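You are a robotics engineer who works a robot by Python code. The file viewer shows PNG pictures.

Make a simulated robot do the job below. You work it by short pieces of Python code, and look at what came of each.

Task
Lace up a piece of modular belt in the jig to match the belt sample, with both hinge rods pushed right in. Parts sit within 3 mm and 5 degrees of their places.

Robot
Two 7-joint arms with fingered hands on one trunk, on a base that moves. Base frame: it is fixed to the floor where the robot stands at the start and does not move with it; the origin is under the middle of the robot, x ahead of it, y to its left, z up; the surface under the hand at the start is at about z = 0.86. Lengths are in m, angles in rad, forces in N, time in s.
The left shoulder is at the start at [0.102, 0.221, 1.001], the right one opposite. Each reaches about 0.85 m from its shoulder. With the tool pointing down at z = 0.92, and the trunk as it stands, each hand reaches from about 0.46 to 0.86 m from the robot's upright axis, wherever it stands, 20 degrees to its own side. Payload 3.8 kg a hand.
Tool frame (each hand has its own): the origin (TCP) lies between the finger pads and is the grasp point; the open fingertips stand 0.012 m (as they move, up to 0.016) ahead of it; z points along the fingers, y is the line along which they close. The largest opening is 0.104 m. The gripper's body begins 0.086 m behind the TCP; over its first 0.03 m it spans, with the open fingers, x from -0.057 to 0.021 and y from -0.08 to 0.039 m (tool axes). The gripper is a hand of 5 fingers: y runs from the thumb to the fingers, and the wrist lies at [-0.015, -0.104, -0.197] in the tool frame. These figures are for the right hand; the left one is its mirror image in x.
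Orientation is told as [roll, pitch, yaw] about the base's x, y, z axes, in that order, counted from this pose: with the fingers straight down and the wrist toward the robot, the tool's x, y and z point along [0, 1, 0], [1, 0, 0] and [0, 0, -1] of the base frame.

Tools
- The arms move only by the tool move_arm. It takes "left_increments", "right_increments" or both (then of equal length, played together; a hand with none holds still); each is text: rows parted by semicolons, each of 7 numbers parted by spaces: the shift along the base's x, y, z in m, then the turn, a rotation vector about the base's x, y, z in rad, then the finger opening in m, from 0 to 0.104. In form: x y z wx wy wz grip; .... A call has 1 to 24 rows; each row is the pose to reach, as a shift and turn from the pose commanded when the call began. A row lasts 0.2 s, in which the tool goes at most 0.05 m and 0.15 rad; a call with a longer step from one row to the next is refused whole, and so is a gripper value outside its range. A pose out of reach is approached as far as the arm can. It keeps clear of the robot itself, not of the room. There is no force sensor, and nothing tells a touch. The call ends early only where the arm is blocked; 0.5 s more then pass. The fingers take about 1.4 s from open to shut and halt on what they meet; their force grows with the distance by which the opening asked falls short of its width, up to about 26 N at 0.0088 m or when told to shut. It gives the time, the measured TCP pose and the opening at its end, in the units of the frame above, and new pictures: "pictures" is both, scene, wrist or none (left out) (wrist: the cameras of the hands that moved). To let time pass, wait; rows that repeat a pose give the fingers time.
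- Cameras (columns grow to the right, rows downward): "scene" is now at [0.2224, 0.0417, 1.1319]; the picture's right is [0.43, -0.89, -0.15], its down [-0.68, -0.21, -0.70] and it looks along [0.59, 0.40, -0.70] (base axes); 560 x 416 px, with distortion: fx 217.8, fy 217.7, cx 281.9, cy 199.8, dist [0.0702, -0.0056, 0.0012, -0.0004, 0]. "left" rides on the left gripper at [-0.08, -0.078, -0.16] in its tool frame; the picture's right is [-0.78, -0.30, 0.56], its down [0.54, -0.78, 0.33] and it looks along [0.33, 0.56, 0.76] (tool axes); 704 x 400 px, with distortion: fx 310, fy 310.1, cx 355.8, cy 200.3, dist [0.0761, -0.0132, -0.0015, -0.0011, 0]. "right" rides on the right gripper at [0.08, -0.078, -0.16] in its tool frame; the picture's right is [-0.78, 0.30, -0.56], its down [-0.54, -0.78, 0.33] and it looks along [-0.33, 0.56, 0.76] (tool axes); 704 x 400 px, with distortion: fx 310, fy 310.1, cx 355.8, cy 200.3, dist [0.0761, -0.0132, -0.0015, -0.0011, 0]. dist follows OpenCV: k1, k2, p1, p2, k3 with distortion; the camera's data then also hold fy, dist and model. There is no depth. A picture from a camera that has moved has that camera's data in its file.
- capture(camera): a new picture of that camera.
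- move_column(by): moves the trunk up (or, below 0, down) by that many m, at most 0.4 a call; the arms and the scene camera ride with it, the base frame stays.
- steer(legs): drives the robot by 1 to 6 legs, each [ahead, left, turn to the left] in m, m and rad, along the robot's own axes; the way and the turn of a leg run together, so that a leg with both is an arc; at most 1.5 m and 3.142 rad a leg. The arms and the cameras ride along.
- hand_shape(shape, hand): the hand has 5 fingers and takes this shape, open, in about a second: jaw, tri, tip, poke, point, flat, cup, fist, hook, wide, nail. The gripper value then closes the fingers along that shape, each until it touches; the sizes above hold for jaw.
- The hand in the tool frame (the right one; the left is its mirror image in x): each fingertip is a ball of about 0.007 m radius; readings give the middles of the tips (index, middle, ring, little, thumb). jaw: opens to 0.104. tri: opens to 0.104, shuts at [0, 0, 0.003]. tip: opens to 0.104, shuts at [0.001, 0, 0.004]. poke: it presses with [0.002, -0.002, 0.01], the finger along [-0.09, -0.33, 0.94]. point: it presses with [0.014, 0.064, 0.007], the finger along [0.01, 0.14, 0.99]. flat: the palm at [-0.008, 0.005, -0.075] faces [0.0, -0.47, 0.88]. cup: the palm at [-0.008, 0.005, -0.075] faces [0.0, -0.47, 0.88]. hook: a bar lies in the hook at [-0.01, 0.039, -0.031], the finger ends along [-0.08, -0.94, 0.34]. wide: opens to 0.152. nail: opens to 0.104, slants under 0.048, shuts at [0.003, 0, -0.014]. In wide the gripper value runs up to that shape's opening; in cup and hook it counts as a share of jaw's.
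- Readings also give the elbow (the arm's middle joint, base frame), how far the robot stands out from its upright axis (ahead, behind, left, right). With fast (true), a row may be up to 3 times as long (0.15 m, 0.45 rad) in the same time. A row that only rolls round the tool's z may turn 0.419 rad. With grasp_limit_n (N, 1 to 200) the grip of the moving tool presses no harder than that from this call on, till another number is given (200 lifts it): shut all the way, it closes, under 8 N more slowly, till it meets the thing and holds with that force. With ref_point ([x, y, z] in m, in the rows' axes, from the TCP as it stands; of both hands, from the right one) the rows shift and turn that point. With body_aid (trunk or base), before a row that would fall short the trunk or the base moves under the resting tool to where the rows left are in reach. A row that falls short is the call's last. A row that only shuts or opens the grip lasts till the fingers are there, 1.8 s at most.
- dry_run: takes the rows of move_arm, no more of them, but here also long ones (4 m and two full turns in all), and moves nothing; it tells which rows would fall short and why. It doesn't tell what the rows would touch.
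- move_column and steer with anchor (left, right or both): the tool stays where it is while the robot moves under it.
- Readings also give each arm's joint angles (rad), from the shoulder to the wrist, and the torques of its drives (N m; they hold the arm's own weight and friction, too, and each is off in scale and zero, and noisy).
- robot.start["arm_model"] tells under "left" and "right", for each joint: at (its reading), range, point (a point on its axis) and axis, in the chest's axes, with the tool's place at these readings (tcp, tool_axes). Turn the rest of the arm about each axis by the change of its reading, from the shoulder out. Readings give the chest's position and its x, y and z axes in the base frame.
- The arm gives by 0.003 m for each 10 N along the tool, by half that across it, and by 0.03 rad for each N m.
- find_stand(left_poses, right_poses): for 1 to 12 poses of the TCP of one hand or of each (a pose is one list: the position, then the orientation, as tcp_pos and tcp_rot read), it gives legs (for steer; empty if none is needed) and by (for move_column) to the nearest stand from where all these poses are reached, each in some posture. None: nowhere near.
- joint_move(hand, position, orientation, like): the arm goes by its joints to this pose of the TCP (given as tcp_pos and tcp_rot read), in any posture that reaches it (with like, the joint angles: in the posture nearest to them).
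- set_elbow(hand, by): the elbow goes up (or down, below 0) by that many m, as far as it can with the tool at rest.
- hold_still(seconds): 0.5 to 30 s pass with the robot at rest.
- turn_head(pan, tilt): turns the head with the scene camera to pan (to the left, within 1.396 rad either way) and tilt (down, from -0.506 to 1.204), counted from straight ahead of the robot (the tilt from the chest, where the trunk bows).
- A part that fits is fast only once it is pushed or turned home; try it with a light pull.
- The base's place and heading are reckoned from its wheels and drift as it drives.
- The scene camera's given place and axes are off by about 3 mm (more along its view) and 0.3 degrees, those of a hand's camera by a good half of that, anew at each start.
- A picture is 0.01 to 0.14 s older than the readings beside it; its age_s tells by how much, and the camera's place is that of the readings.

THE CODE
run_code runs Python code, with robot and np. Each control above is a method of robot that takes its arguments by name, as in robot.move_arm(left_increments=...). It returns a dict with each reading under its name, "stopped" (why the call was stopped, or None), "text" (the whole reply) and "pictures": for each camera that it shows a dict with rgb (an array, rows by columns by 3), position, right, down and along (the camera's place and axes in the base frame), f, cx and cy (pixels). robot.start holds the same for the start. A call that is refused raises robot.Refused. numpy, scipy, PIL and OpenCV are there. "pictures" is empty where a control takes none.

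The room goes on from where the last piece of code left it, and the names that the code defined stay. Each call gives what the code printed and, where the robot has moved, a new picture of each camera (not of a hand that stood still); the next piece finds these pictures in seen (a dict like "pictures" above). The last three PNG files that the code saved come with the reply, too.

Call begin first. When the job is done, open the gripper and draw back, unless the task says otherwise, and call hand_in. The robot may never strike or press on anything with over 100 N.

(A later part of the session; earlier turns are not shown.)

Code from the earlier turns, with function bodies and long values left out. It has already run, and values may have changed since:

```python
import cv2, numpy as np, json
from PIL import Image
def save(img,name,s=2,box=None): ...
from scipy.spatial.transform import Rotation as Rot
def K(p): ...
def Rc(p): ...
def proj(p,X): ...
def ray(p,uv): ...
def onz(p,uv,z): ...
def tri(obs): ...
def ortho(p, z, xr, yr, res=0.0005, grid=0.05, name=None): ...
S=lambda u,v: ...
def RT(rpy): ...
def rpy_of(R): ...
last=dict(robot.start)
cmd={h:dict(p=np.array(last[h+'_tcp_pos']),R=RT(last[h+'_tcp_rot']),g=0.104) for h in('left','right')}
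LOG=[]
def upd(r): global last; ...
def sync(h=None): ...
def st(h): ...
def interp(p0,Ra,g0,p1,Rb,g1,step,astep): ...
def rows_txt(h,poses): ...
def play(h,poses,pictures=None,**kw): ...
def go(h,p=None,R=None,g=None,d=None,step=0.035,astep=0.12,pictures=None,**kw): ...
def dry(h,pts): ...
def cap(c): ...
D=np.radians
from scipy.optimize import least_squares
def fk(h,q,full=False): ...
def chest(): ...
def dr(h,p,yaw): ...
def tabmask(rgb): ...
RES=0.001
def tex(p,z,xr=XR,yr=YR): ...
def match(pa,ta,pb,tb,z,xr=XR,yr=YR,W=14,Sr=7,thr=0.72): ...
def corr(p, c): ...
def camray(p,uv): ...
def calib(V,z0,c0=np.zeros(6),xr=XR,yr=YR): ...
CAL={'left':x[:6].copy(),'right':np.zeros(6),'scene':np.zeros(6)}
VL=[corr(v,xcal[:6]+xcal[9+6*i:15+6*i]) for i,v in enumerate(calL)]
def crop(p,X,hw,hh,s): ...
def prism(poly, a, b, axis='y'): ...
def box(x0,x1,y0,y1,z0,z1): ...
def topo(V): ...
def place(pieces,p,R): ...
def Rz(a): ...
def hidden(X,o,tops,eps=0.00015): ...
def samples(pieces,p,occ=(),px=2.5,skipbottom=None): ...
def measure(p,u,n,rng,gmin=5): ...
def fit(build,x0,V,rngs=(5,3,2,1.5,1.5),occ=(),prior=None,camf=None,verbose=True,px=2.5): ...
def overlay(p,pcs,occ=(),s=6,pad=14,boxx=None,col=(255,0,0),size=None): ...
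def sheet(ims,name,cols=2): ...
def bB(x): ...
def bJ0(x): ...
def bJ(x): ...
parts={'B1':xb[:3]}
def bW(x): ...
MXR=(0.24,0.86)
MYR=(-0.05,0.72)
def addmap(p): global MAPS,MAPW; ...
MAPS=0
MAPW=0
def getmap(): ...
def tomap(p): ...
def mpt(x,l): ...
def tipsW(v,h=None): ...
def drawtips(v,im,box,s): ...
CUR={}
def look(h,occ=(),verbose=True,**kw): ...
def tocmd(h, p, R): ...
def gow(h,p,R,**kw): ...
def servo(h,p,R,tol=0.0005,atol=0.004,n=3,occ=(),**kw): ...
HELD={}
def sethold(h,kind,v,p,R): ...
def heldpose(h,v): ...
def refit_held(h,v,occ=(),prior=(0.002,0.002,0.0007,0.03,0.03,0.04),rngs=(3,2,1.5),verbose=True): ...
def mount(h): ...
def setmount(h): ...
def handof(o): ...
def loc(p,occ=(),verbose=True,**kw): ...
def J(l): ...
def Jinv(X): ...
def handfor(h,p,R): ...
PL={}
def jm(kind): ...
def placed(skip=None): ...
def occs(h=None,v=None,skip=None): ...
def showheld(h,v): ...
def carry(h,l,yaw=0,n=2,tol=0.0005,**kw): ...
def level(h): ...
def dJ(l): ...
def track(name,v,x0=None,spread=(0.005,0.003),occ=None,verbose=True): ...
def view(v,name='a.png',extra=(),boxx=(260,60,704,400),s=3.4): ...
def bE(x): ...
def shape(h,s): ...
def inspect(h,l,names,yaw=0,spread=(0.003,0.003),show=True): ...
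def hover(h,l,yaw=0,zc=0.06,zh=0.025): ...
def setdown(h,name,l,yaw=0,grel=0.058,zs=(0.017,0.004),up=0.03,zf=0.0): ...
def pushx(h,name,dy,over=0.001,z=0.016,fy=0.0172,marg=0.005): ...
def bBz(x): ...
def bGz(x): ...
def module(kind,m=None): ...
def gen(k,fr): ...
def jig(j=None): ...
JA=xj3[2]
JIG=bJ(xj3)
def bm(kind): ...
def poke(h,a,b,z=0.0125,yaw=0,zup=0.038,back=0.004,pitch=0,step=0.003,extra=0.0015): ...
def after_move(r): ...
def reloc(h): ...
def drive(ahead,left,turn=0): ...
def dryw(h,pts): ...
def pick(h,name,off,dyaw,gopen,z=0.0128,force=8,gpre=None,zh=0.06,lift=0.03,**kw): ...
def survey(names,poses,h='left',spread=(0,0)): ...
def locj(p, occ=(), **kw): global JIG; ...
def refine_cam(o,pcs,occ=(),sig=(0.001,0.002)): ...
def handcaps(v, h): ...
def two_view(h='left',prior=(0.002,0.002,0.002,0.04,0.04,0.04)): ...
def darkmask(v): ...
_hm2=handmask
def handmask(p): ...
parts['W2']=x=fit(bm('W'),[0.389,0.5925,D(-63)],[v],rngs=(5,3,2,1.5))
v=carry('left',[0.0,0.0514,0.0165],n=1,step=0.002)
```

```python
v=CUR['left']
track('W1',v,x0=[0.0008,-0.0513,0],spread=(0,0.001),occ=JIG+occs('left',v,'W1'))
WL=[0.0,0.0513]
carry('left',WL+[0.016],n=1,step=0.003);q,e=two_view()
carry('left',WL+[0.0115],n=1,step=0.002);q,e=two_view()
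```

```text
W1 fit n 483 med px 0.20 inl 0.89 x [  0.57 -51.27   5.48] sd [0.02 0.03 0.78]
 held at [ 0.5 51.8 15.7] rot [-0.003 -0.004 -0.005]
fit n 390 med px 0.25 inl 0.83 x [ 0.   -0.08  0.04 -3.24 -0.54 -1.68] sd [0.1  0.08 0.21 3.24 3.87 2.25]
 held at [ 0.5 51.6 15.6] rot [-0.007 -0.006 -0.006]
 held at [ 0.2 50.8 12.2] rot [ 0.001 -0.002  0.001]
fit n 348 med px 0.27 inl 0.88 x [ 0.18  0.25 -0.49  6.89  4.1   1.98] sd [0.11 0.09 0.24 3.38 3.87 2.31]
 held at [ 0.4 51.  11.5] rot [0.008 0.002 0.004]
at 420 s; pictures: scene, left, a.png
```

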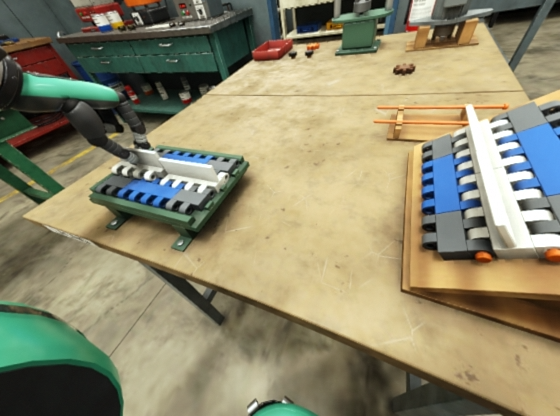

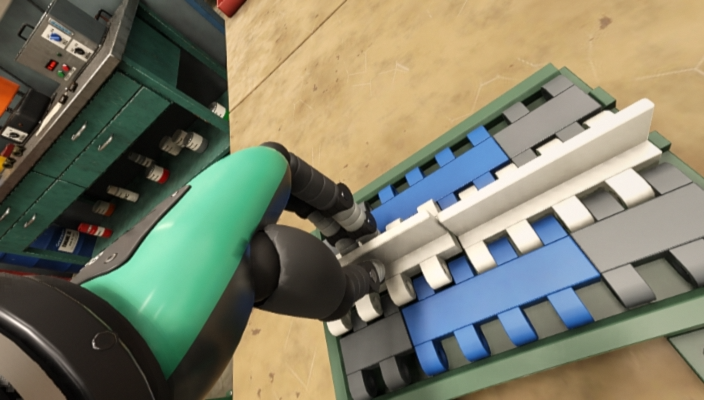

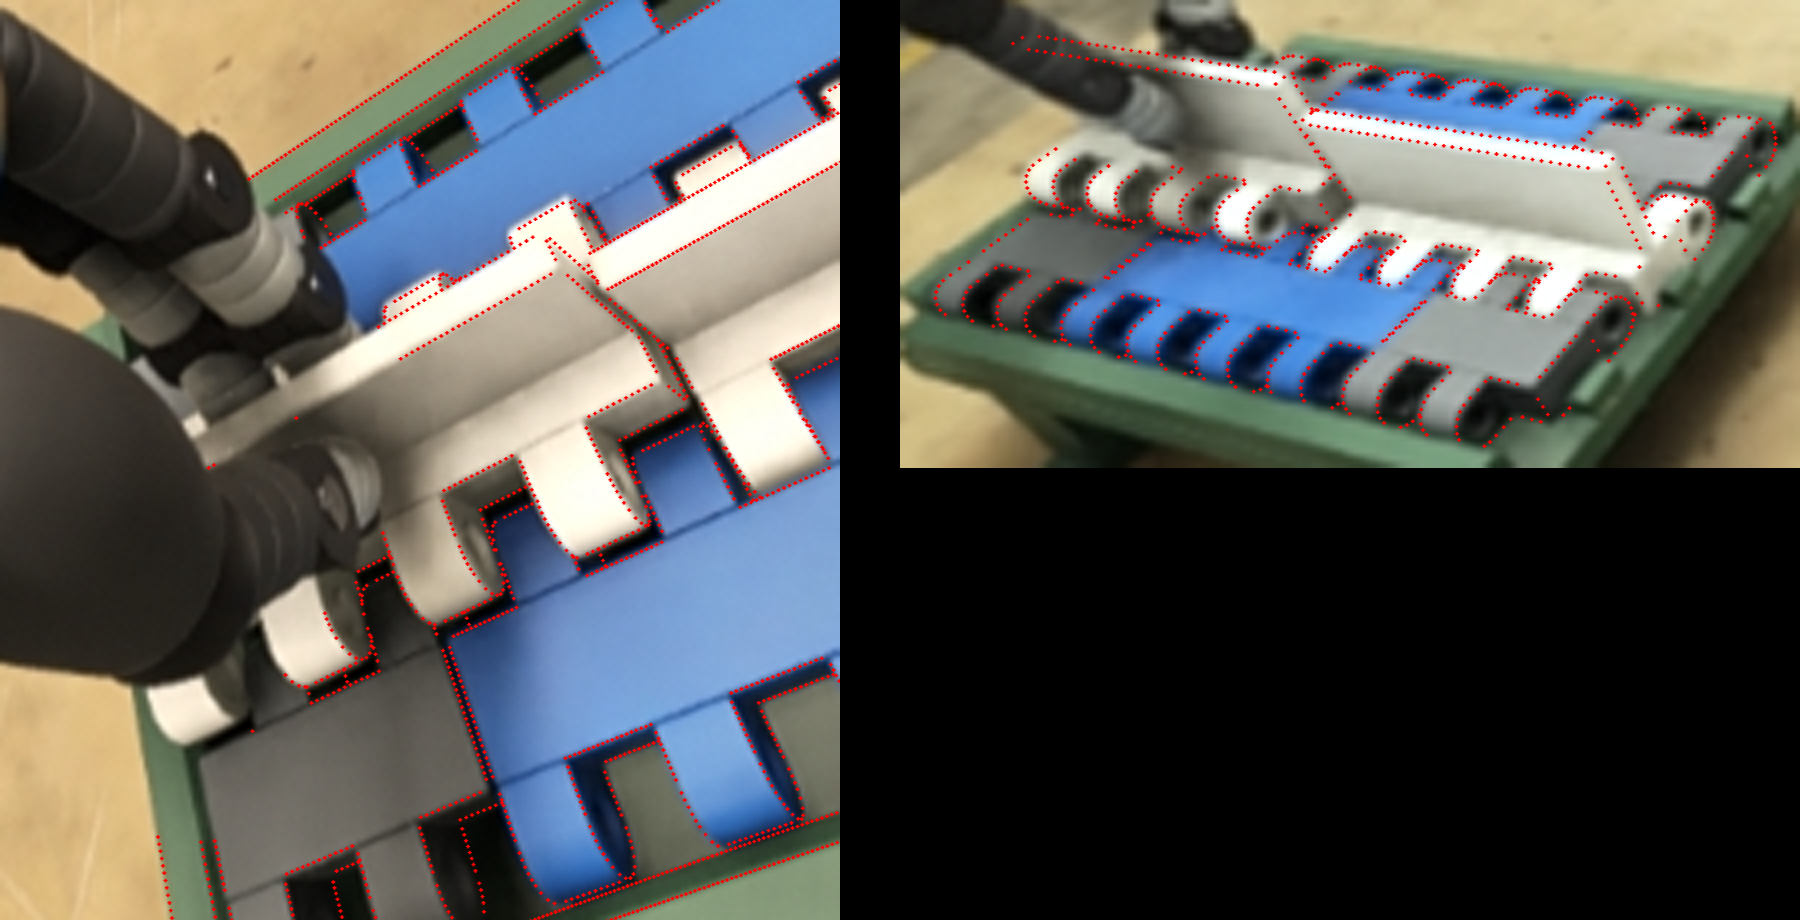

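```python
carry('left',[-0.0003,0.0508,0.005],n=1,step=0.003);q,e=two_view()
if q[2]<0.007:
    carry('left',[-0.0005,0.0508,0.0],n=1,step=0.003);q,e=two_view()
if q[2]<0.0016:
    go('left',g=0.02);go('left',d=[0,0,0.04],step=0.01);HELD['left']=None;PL['W2']=np.array([q[0],q[1],e[2]])
    look('left',placed(),verbose=False)
    Vs=survey(list(PL),[([0.06,0.11,0.09],0),([0.05,0.03,0.09],0),([0.03,-0.02,0.085],-1.2),([0.03,0.05,0.085],-1.2)],spread=(0.001,0))
```

```text
held at [-0.8 50.9  4.4] rot [0.008 0.002 0.004]
fit n 253 med px 0.26 inl 0.90 x [ 0.14 -0.03 -0.01 -0.66 -5.13  1.42] sd [0.16 0.1  0.24 3.56 5.13 2.79]
 held at [-0.6 50.9  4.3] rot [ 0.007 -0.004  0.005]
 held at [-0.8 51.4  0.7] rot [-0.004  0.002 -0.004]
fit n 242 med px 0.21 inl 0.88 x [-0.24 -0.11  0.3  -2.9   0.44  0.83] sd [0.16 0.1  0.23 3.63 5.06 2.99]
 held at [-1.  51.3  1. ] rot [-0.007  0.002 -0.003]
G2 fit n 411 med px 0.21 inl 0.89 x [38.47 76.8   1.25] sd [0.05 0.04 1.99]
B2 fit n 1183 med px 0.24 inl 0.88 x [38.38  0.56  7.04] sd [0.03 0.02 0.72]
G4 fit n 458 med px 0.21 inl 0.89 x [ 38.47 -75.48   6.96] sd [0.04 0.03 1.59]
G3 fit n 373 med px 0.34 inl 0.78 x [-38.59  76.84   0.55] sd [0.06 0.03 2.07]
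B1 fit n 1171 med px 0.26 inl 0.87 x [-38.57   0.41   0.15] sd [0.02 0.02 0.61]
G1 fit n 505 med px 0.28 inl 0.80 x [-38.4  -75.56 -19.69] sd [0.04 0.03 1.71]
W1 fit n 1589 med px 0.33 inl 0.77 x [  0.89 -51.36   4.79] sd [0.03 0.02 0.67]
W2 fit n 1610 med px 0.28 inl 0.78 x [-0.78 51.39 -2.34] sd [0.02 0.02 0.62]
at 431 s; pictures: scene, left, a.png
```

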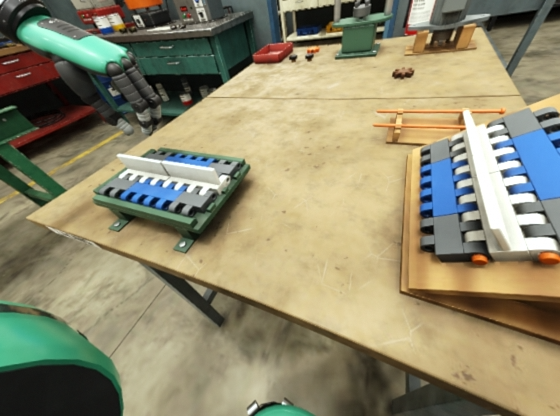

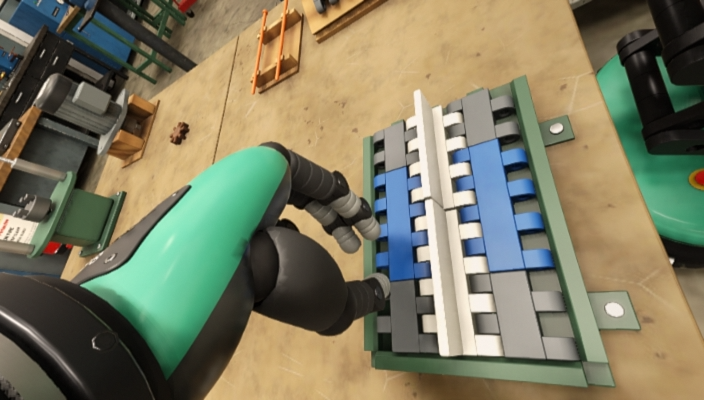

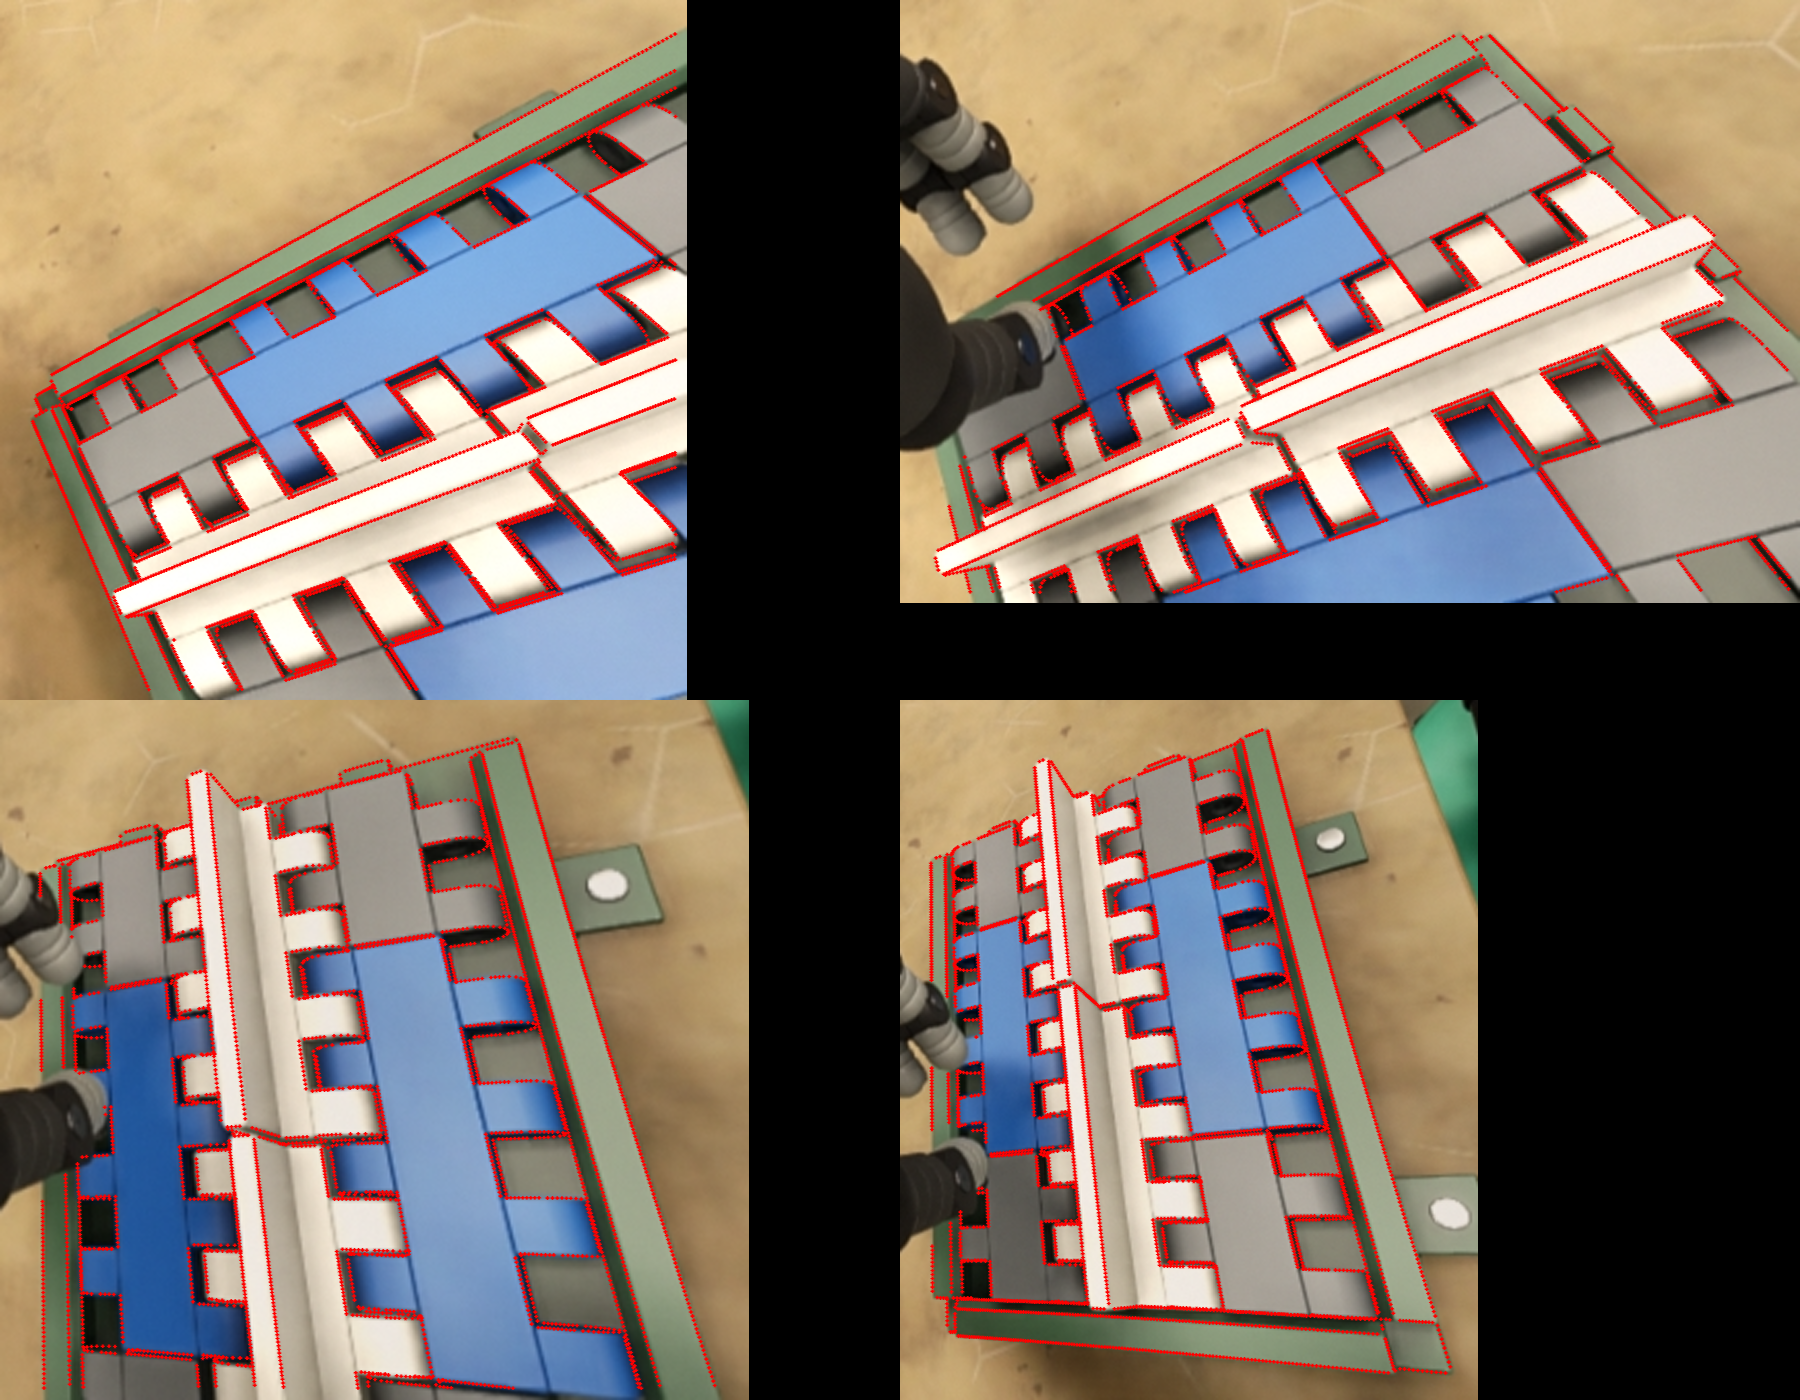

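```python
gow('left',[0.45,0.52,1.06],[0,0,-0.6]);v=look('left',placed())
sync('right');upd(robot.hand_shape(shape='tri',hand='right'));cmd['right']['g']=0.104
print(last['right_joint angles'],last['right_tcp_pos'])
calR=[]
plan=[([0.50,0.0,1.12],[0,0,0]),([0.55,0.10,1.04],[0,0,0]),([0.52,0.13,1.03],[0,0,0.7]),([0.50,0.15,1.02],[0,0,1.4]),([0.52,0.13,1.03],[-0.3,0,1.2]),([0.56,0.10,1.04],[0,0.3,0.4]),([0.60,0.05,1.04],[0.3,0,0.2]),([0.68,0.0,1.03],[0,0,0.06]),([0.72,-0.06,1.03],[0,0,0.06]),([0.70,0.0,1.03],[0,0,-0.5])]
for p,o in plan:
    t=dry('right',[(p,o)])
    if not t.startswith('every'): print('skip',p,o,t[:260]); continue
    r=go('right',p=p,R=o,g=0.03); calR.append(cap('right'))
    if r.get('stopped'): break
sheet([v['rgb'] for v in calR],'a.png')
```

```text
loc left id 315 shift mm [-0.9 -0.7  1.2] hand [ 450.8  520.5 1059.5] [-0.0026  0.0106 -0.5969] vs cmd [ 3.5  0.5 -0.3]
[2.758, 0.864, -1.248, 1.688, -1.37, 2.021, -2.251] [0.4052, -0.1888, 1.1994]
skip [0.5, 0.15, 1.02] [0, 0, 1.4] right hand would fall short: row 1 (row 1: joint 7 at its end (1 is at the shoulder); short by 0.011 m and 0.244 rad; another posture of the arm reaches the last pose; with body_aid the robot looks for a place from which the rows are in reach)
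right fingertips
skip [0.52, 0.13, 1.03] [-0.3, 0, 1.2] right hand would fall short: row 1 (row 1: joint 7 at its end (1 is at the shoulder); short by 0.0 m and 0.052 rad; another posture of the arm reaches the last pose; with body_aid the robot looks for a place from which the rows are in reach)
right fingertips a
at 445 s; pictures: scene, right, left, a.png
```

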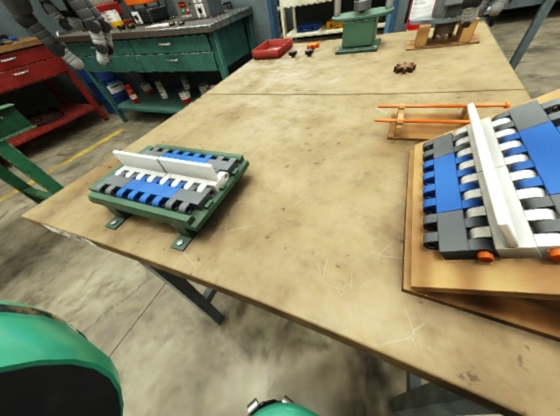

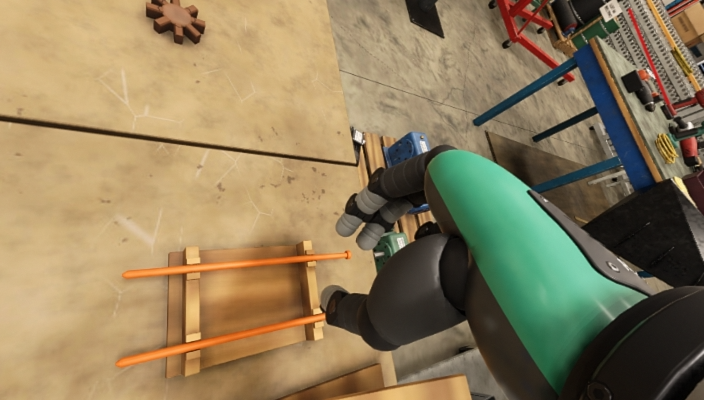

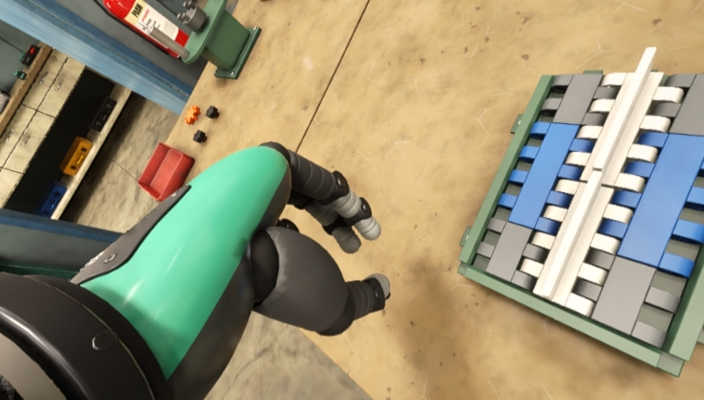

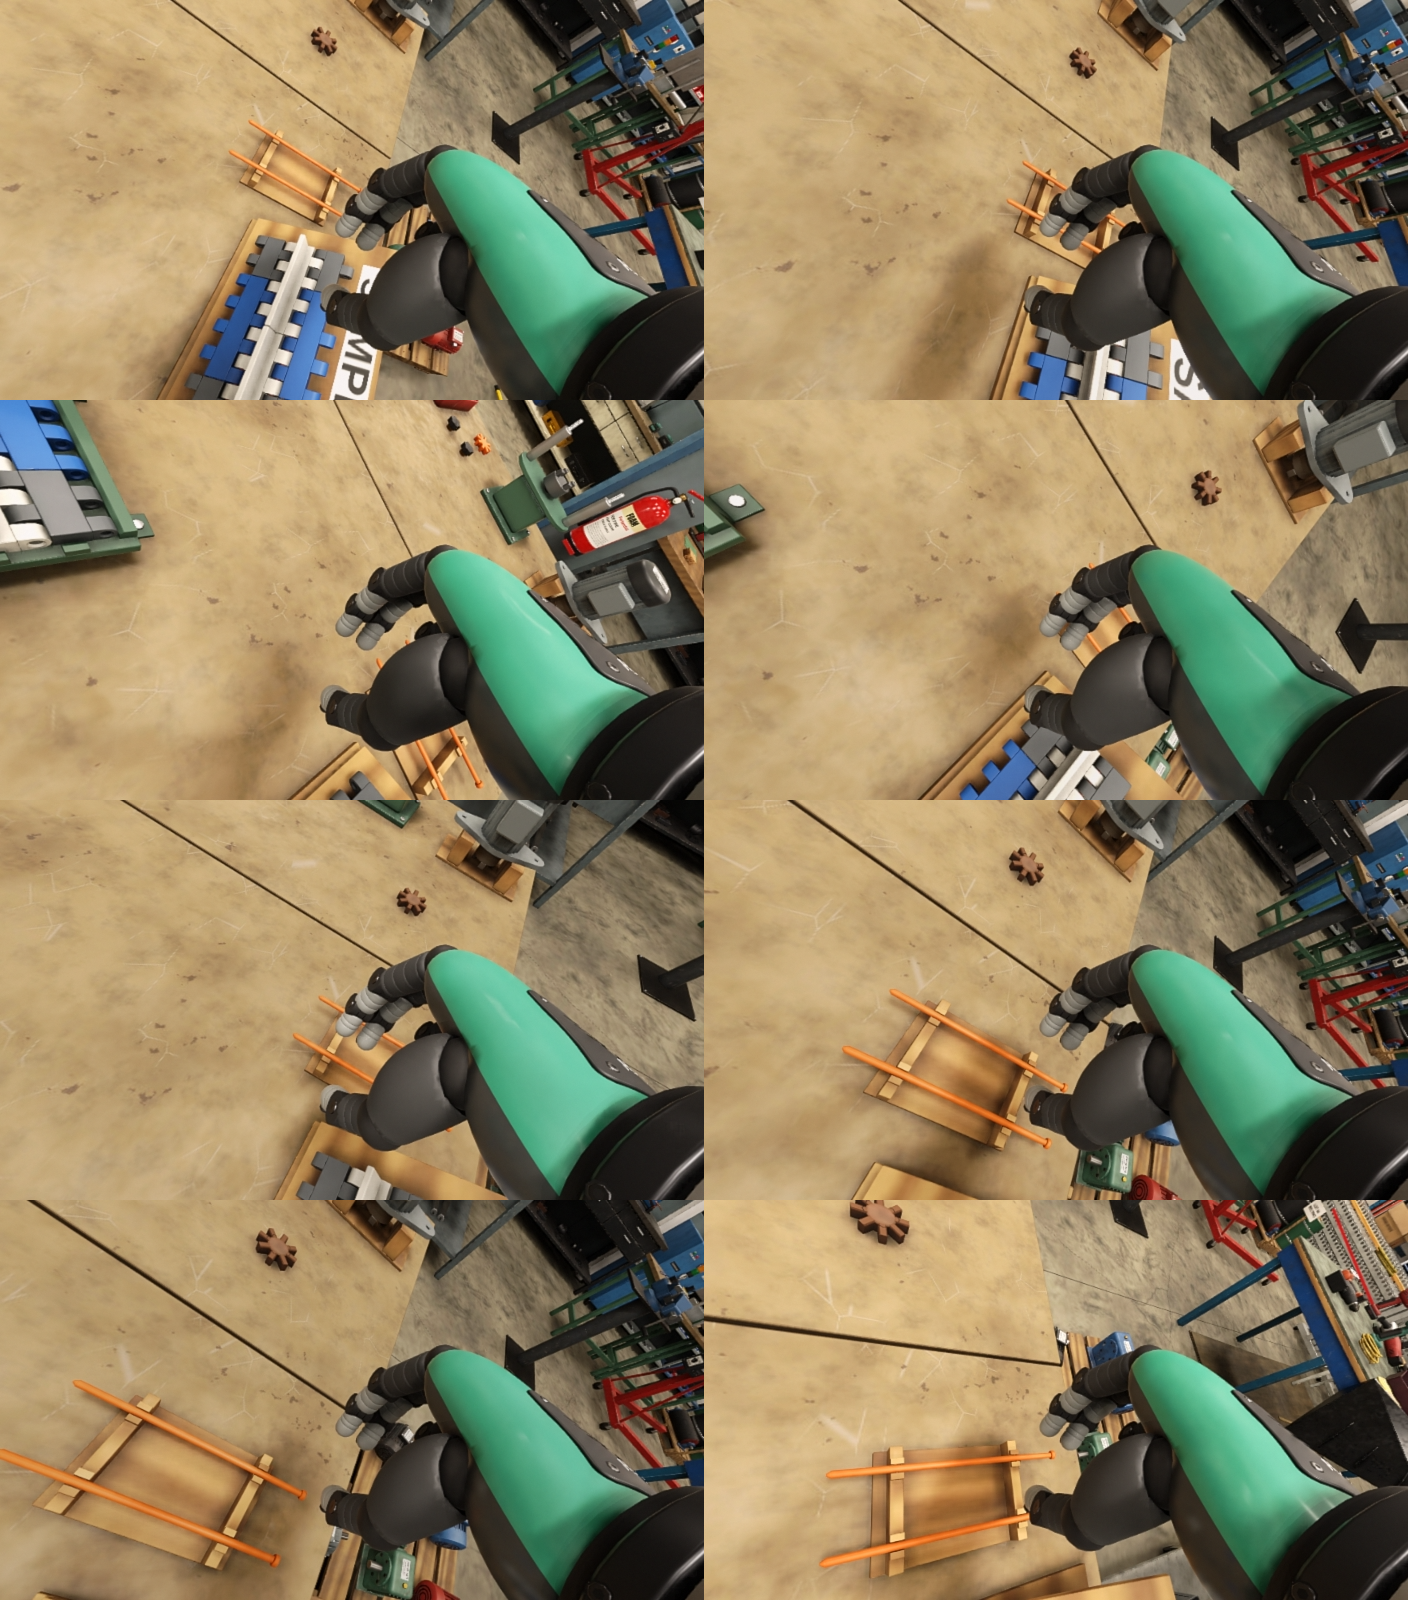

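```python
xs=np.arange(MXR[1],MXR[0],-RES);ys=np.arange(MYR[1],MYR[0],-RES);GX,GY=np.meshgrid(xs,ys,indexing='ij')
BAD=((GY<0.09)&(GX>0.63)&(GX<0.78))|((GY<0.045)&(GX<0.64))
def getmap(): return (MAPS/(MAPW+1e-9)).astype(np.float32),((MAPW>0.01)&~BAD).astype(np.float32)
CAL['right']=np.zeros(6)
VR=[loc(p,placed(),sig=(0.004,0.006),usejig=False,verbose=False,Sr=9) for p in calR]
def resR(x):
    o=[]
    for p,v in zip(calR,VR):
        q=corr(tomap(p),x[:6]);Rg=Rz(x[8]);pos=Rg@(q['position']-[0.55,0.1,0])+[0.55,0.1,0]+[x[6],x[7],0]
        o+=list((pos-v['position'])/0.0007)+list(Rot.from_matrix(Rg@Rc(q).T@Rc(v)).as_rotvec()/0.0012)
    return np.r_[o,x[6:8]/0.0008,x[8]/0.001]
s=least_squares(resR,np.zeros(9),x_scale=1e-3);print(np.round(s.x*1000,2),'rms',np.sqrt(np.mean(s.fun**2)));print(np.round(s.fun[:-3].reshape(-1,6),1))
CAL['right']=s.x[:6].copy();setmount('right')
VR=[loc(p,placed(),usejig=False) for p in calR]
sheet([crop(VR[6],[0.665,-0.09,0.897],30,22,12),crop(VR[7],[0.655,0.10,0.897],30,22,12),crop(VR[6],[0.715,0.10,0.897],30,22,12),crop(VR[7],[0.715,0.06,0.897],30,22,12)],'a.png')
sheet([crop(VR[2],J([0.019,-0.1,0.007]),50,30,8),crop(LOG[221],[0.368,-0.032,0.925],60,40,6.6)],'b.png')
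ortho(VR[5],0.897,(0.62,0.76),(-0.12,0.13),0.00018,0.01,name='c.png')
```

```text
[ 0.29 -0.91  3.21  1.74  2.35 -1.43  0.64 -0.11  0.1 ] rms 0.7855479133651084
[[ 0.6 -0.3  1.5  0.4  0.7 -1.6]
 [-0.6  0.7 -0.3 -0.4 -2.2  0.3]
 [-0.2  1.  -0.3 -0.3  1.7  0.2]
 [-0.1 -1.4  0.2 -0.9  0.7  0. ]
 [-0.5  1.1 -0.7 -0.2 -0.4  1.1]
 [-0.1 -0.4  0.1  1.1  0.4 -0.4]
 [ 0.4  0.1 -0.  -0.7 -1.3  1.5]
 [-0.1 -0.7 -0.  -0.5  0.2 -1. ]]
10 [ 0.081  -0.077  -0.1601] (array([ 0.0804, -0.0776, -0.1601]), array([[-0.7755, -0.5354, -0.3347],
       [ 0.2966, -0.7768,  0.5555],
       [-0.5574,  0.3315,  0.7612]]))
loc right id 316 shift mm [ 0.4  0.  -0.9] hand [ 500.3   -1.1 1120.3] [-0.001   0.0027 -0.0026] vs cmd [-198.8    2.4   90.3]
loc right id 317 shift mm [ 0.6 -0.6 -0.2] hand [ 548.6   97.7 1040.7] [ 0.0005 -0.0008 -0.0029] vs cmd [-150.4  101.2   10.7]
loc right id 318 shift mm [ 0.8 -0.8  0.4] hand [ 520.5  128.  1029.6] [-0.0052  0.0019  0.7015] vs cmd [-178.5  131.5   -0.4]
loc right id 319 shift mm [ 0.8  0.9 -0.2] hand [ 559.9   98.1 1040. ] [0.0037 0.3005 0.4021] vs cmd [-139.2  101.6   10. ]
loc right id 320 shift mm [ 0.8 -0.9  0.3] hand [ 599.7   47.4 1040.6] [0.2978 0.0003 0.1935] vs cmd [-99.3  50.9  10.6]
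loc right id 321 shift mm [ 0.6 -0.  -0.2] hand [ 679.4   -2.6 1029.4] [ 0.0008 -0.0006  0.0604] vs cmd [-19.6   0.9  -0.6]
loc right id 322 shift mm [ 0.  -0.1 -0. ] hand [ 719.5  -62.2 1029.4] [ 0.0013 -0.0017  0.0622] vs cmd [ 20.5 -58.7  -0.6]
loc right id 323 shift mm [ 0.6  0.5 -0.1] hand [ 699.6   -0.9 1029.7] [ 0.002  -0.0001 -0.5063] vs cmd [ 0.6  2.6 -0.3]
at 445 s; pictures: a.png, b.png, c.png
```

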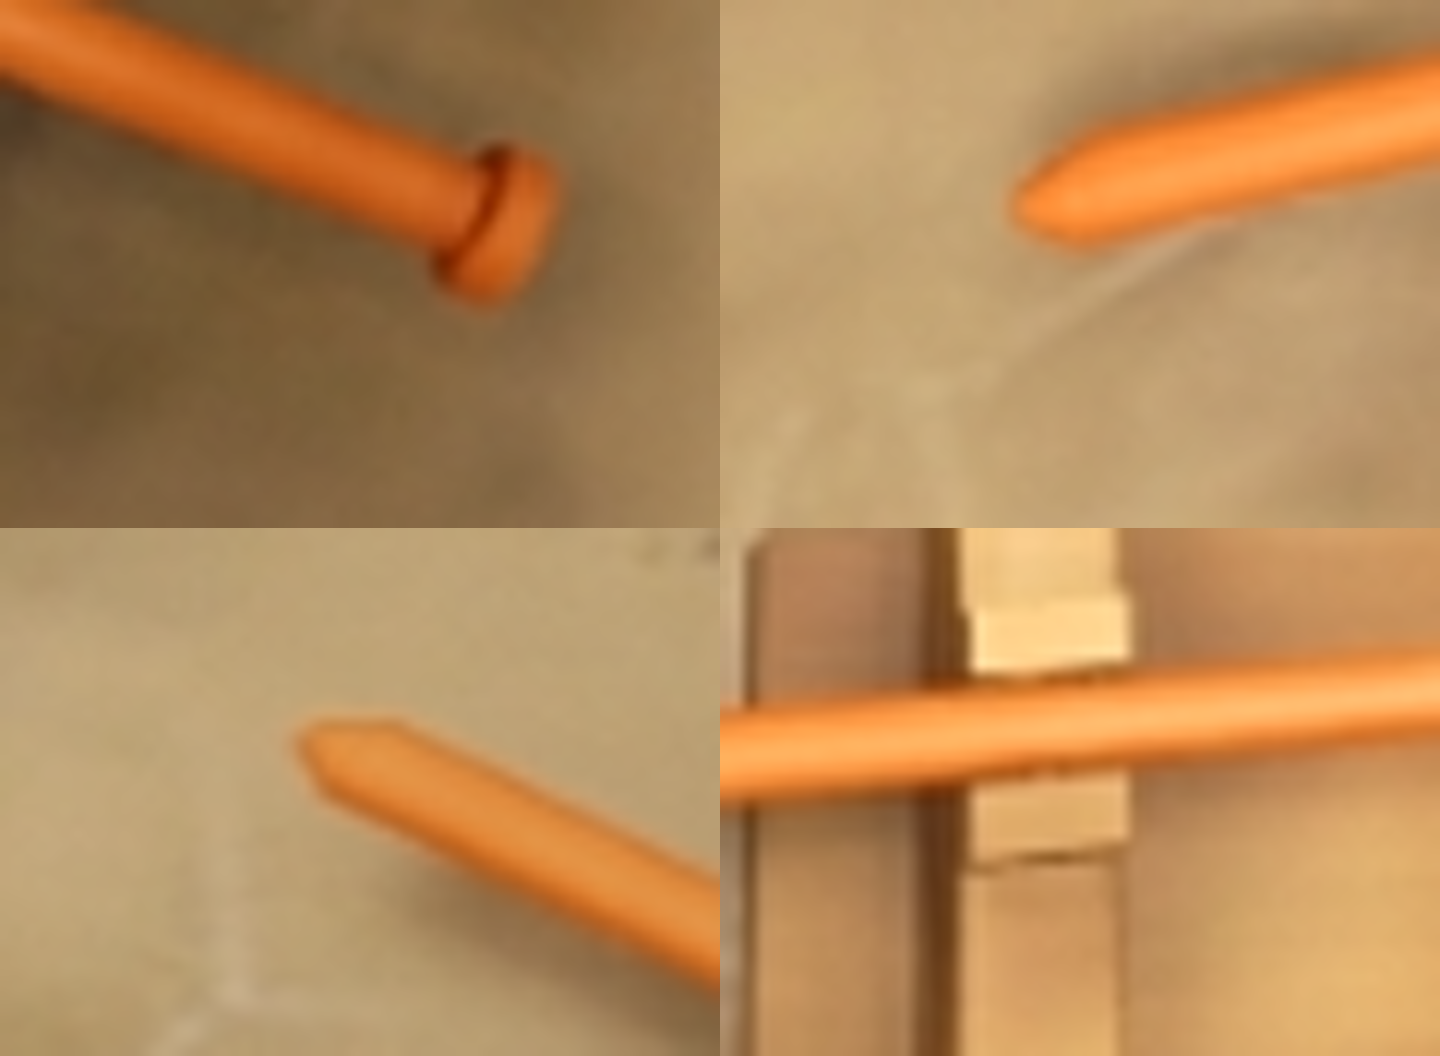

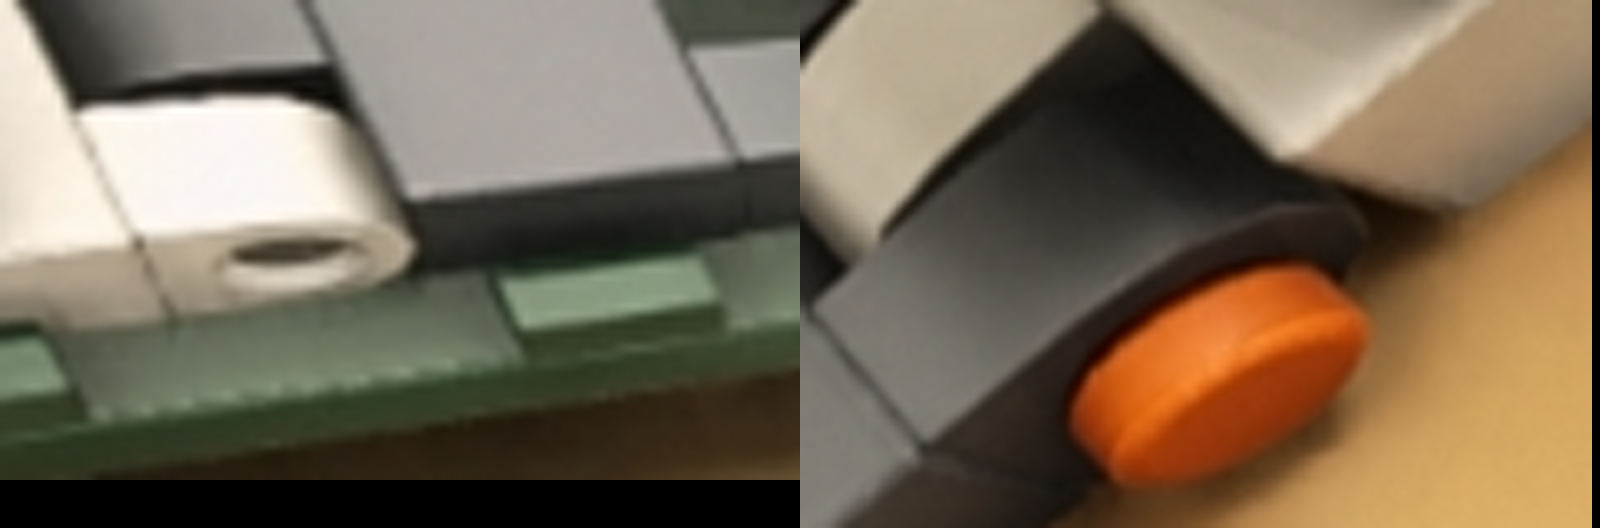

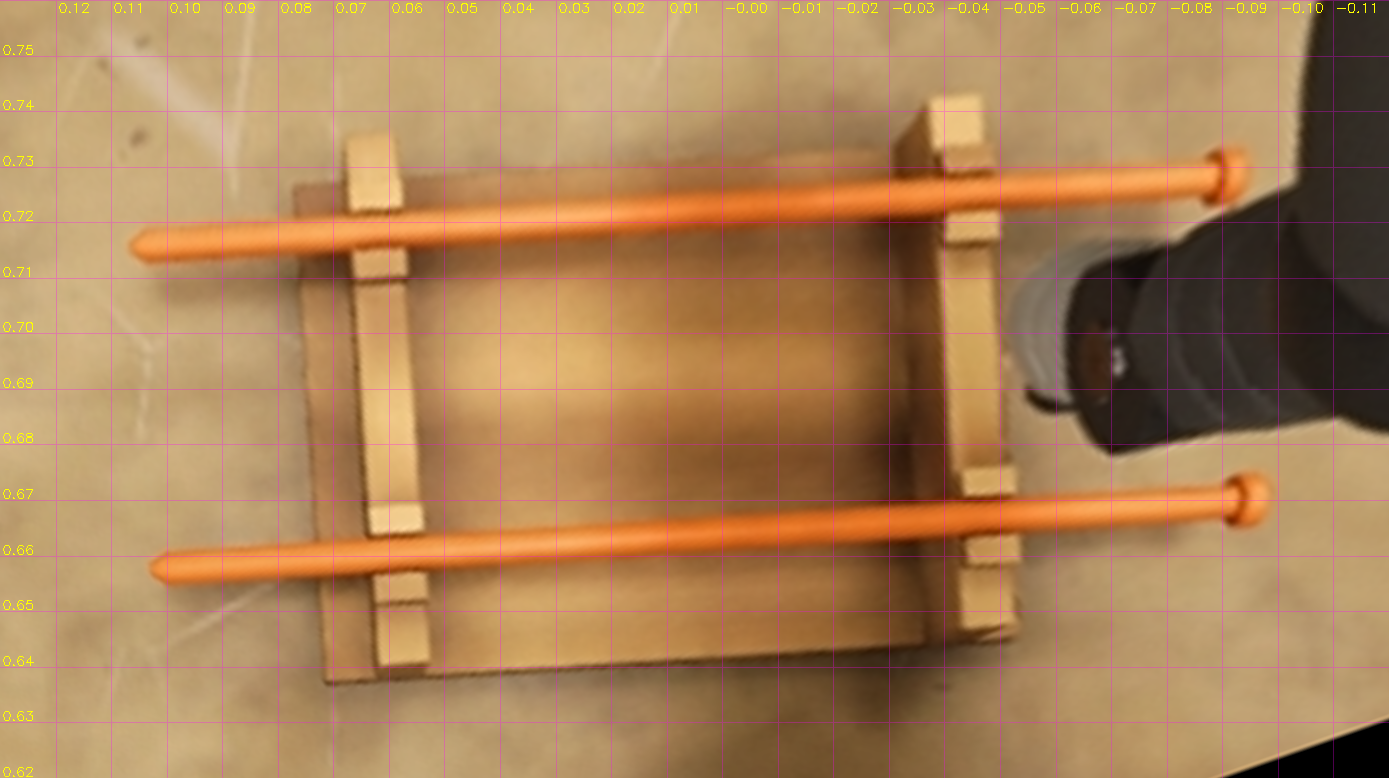

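```python
RD=dict(r=0.003,L=0.2,cone=0.005,rt=0.001,hr=0.005,hl=0.0038)
def frust(y0,r0,y1,r1,n=24):
    a=np.arange(n)*2*np.pi/n+0.01
    return np.r_[np.c_[r0*np.cos(a),np.full(n,y0),r0*np.sin(a)],np.c_[r1*np.cos(a),np.full(n,y1),r1*np.sin(a)]]
def rodm(d=None):
    # origin under the head, +y to the tip
    d=d or RD
    return [frust(0,d['r'],d['L']-d['cone'],d['r']),frust(d['L']-d['cone'],d['r'],d['L'],d['rt']),frust(-d['hl'],d['hr'],0,d['hr'])]
def rodR(yaw,pit): return Rz(yaw)@Rot.from_euler('x',pit).as_matrix()
def brod(x,d=None): return place(rodm(d),x[:3],rodR(x[3],x[4]))
def orange(v):
    q=dict(v);f=v['rgb'].astype(np.float32)+4
    o=np.clip(((f[...,0]-f[...,1])*1.0+(f[...,0]-f[...,2])*0.5)/(f[...,0]+30),0,1.2)*200
    q['lin']=np.stack([o,o*0,o*0],-1).astype(np.float32);return q
rk=list(RD);rods={}
VO=[orange(v) for v in (VR[0],VR[4],VR[5],VR[6],VR[7])]+[orange(loc(LOG[i],placed(),verbose=False,usejig=False)) for i in (252,)]
for n,x0 in(('near',[0.6698,-0.0925,0.896,0.062,0]),('far',[0.728,-0.089,0.896,0.062,0])):
    x=fit(brod,x0,VO,rngs=(6,4,3,2))
    x=fit(lambda x:brod(x,dict(zip(rk,x[5:]))),np.r_[x,[RD[k] for k in rk]],VO,rngs=(4,3,2,1.5),prior=[1]*5+[0.001,0.01,0.002,0.001,0.001,0.001],px=1.5)
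    rods[n]=x
sheet([overlay(v,brod(rods['near'],dict(zip(rk,rods['near'][5:])))+brod(rods['far'],dict(zip(rk,rods['far'][5:]))),size=(900,600)) for v in VO[2:]],'a.png')
```

```text
fit n 859 med px 0.47 inl 0.63 x [671.35 -94.77 891.85  61.29 -22.1 ] sd [0.11 0.27 0.52 0.8  3.99]
fit n 1432 med px 0.24 inl 0.85 x [671.93 -96.92 888.25  63.64   1.07   3.38 202.03   3.91   0.74   4.67   4.98] sd [0.08 0.33 0.39 0.46 2.73 0.02 1.7  1.79 1.11 0.19 0.34]
fit n 861 med px 0.48 inl 0.62 x [730.52 -91.2  891.12  60.05 -10.92] sd [0.16 0.26 0.42 1.21 3.25]
fit n 1425 med px 0.26 inl 0.89 x [731.52 -92.51 889.44  63.1   -2.6    3.57 201.26   4.37   0.79   4.67   5.12] sd [0.14 0.37 0.41 0.99 2.92 0.03 1.52 1.58 0.93 0.23 0.38]
at 445 s; pictures: a.png
```

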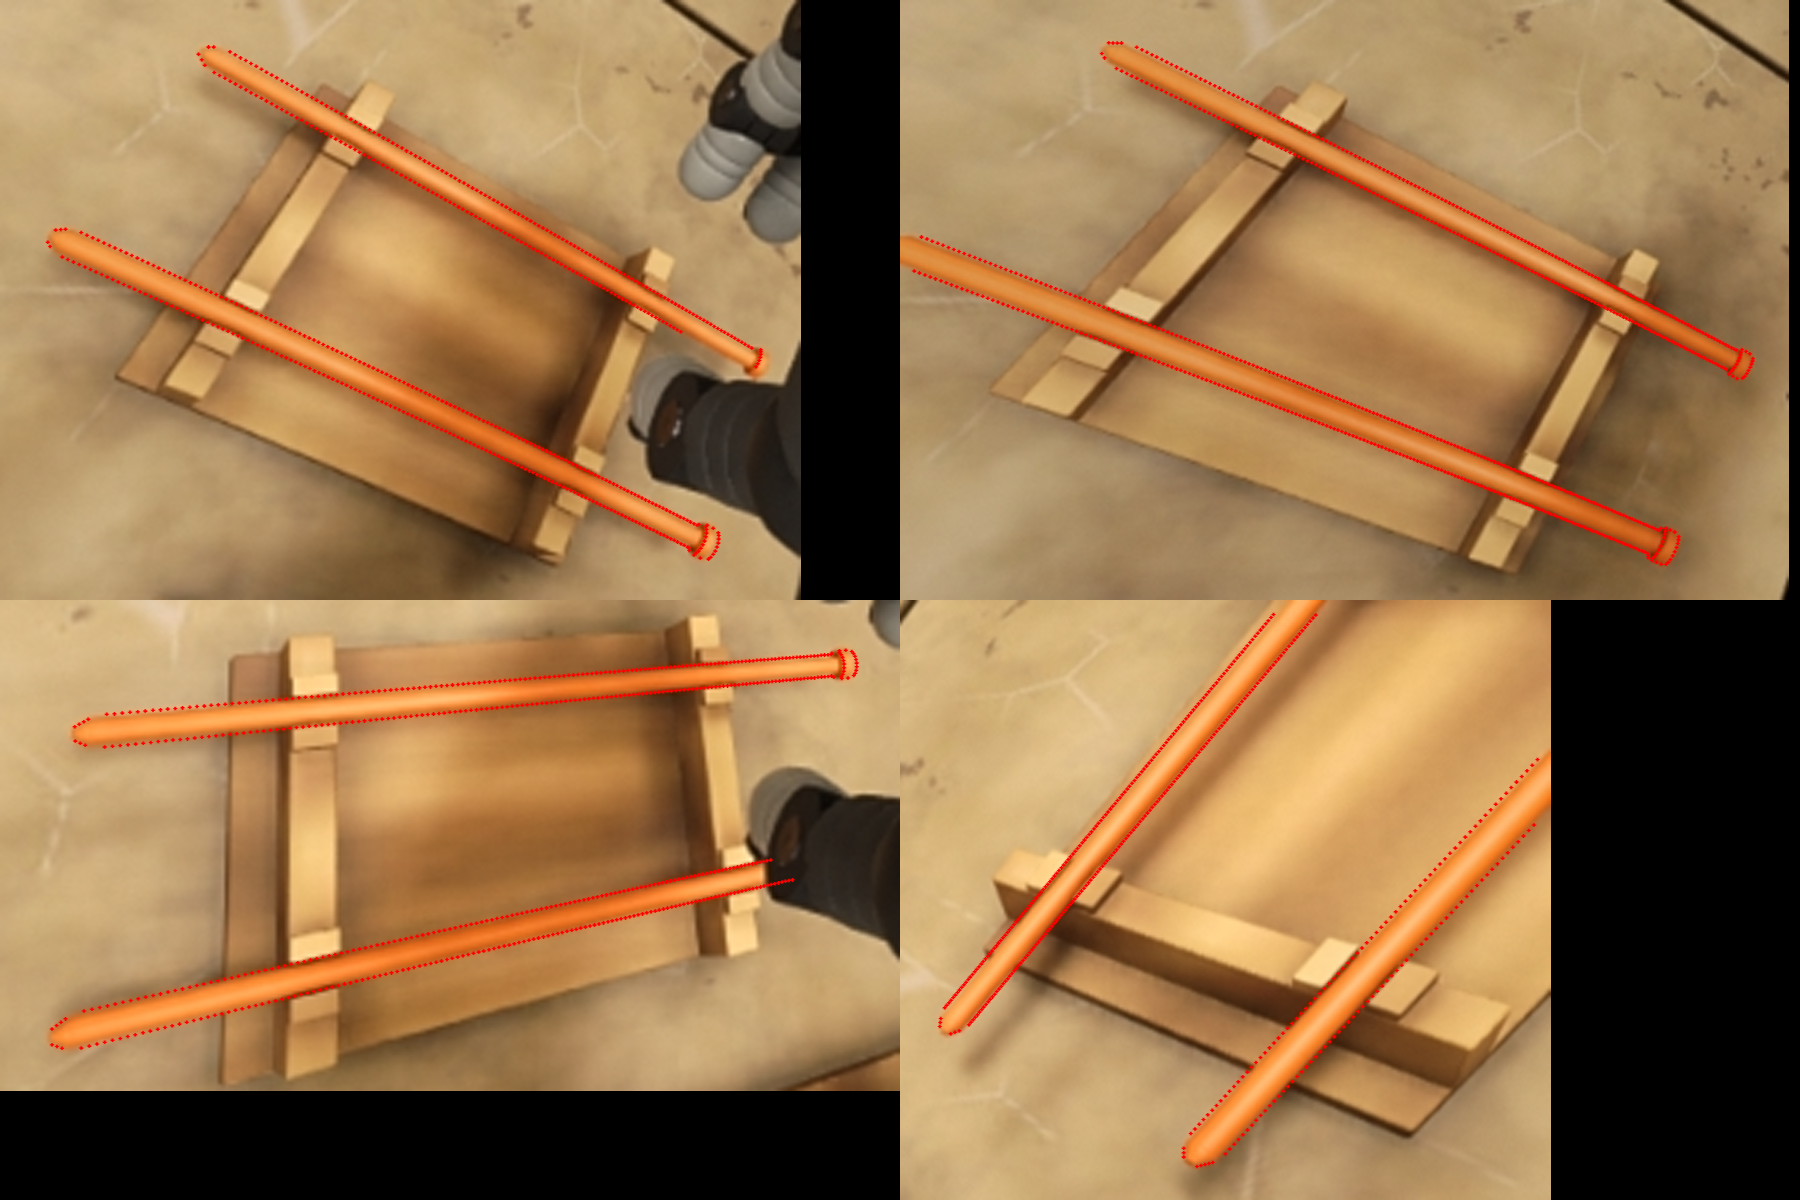

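```python
RD.update(r=0.0033,L=0.2015,cone=0.0045,rt=0.0008,hr=0.0049,hl=0.0048)
VO2=VO+[orange(VL[i]) for i in(6,7,9)]+[orange(loc(P0r,placed(),verbose=False,usejig=False)) for P0r in(calR[1],)]
for n in rods:
    x=rods[n]
    y=fit(lambda y:brod(np.r_[y,0]),[x[0],x[1],0.889,0.063],VO2,rngs=(3,2,1.5),px=1.5);rods[n]=np.r_[y,0]
look('right',placed())
def rodpt(x,s): return x[:3]+rodR(x[3],x[4])@[0,s,0]
Rr=[0,0,JA]
for n in rods: print(n,dryw('right',[(rodpt(rods[n],0.076)+[0,0,0.08],Rr),(rodpt(rods[n],0.076),Rr)]))
print(last['robot x, y, heading'],last['right_joint angles'])
for dx,dy in((0,0),(-0.06,0.1),(-0.1,0.15),(-0.1,0.25),(-0.13,0.2),(-0.13,0.3)):
    s=np.array([-dx,-dy,0])
    print(dx,dy,dryw('right',[(J([0.019,-0.25,0.07])+s,Rr),(J([0.019,-0.25,0.01])+s,Rr),(J([0.019,-0.11,0.01])+s,Rr),(J([-0.019,-0.25,0.01])+s,Rr),(J([-0.019,-0.11,0.01])+s,Rr)]))
```

```text
fit n 2010 med px 0.24 inl 0.83 x [671.88 -96.25 888.41  63.8 ] sd [0.04 0.13 0.08 0.29]
fit n 1886 med px 0.28 inl 0.84 x [731.66 -92.61 888.81  64.04] sd [0.08 0.14 0.11 0.42]
loc right id 324 shift mm [ 0.6  0.5 -0.1] hand [ 699.6   -0.9 1029.8] [ 0.002  -0.     -0.5064] vs cmd [ 0.6  2.6 -0.2]
near every row is in reach
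far every row is in reach
[-0.0154, 0.0117, 0.004] [2.372, -0.131, -1.663, 0.538, -1.798, 1.613, -2.04]
0 0 every row is in reach
-0.06 0.1 every row is in reach
-0.1 0.15 every row is in reach
-0.1 0.25 every row is in reach
-0.13 0.2 every row is in reach
-0.13 0.3 every row is in reach
at 445 s; pictures: scene
```

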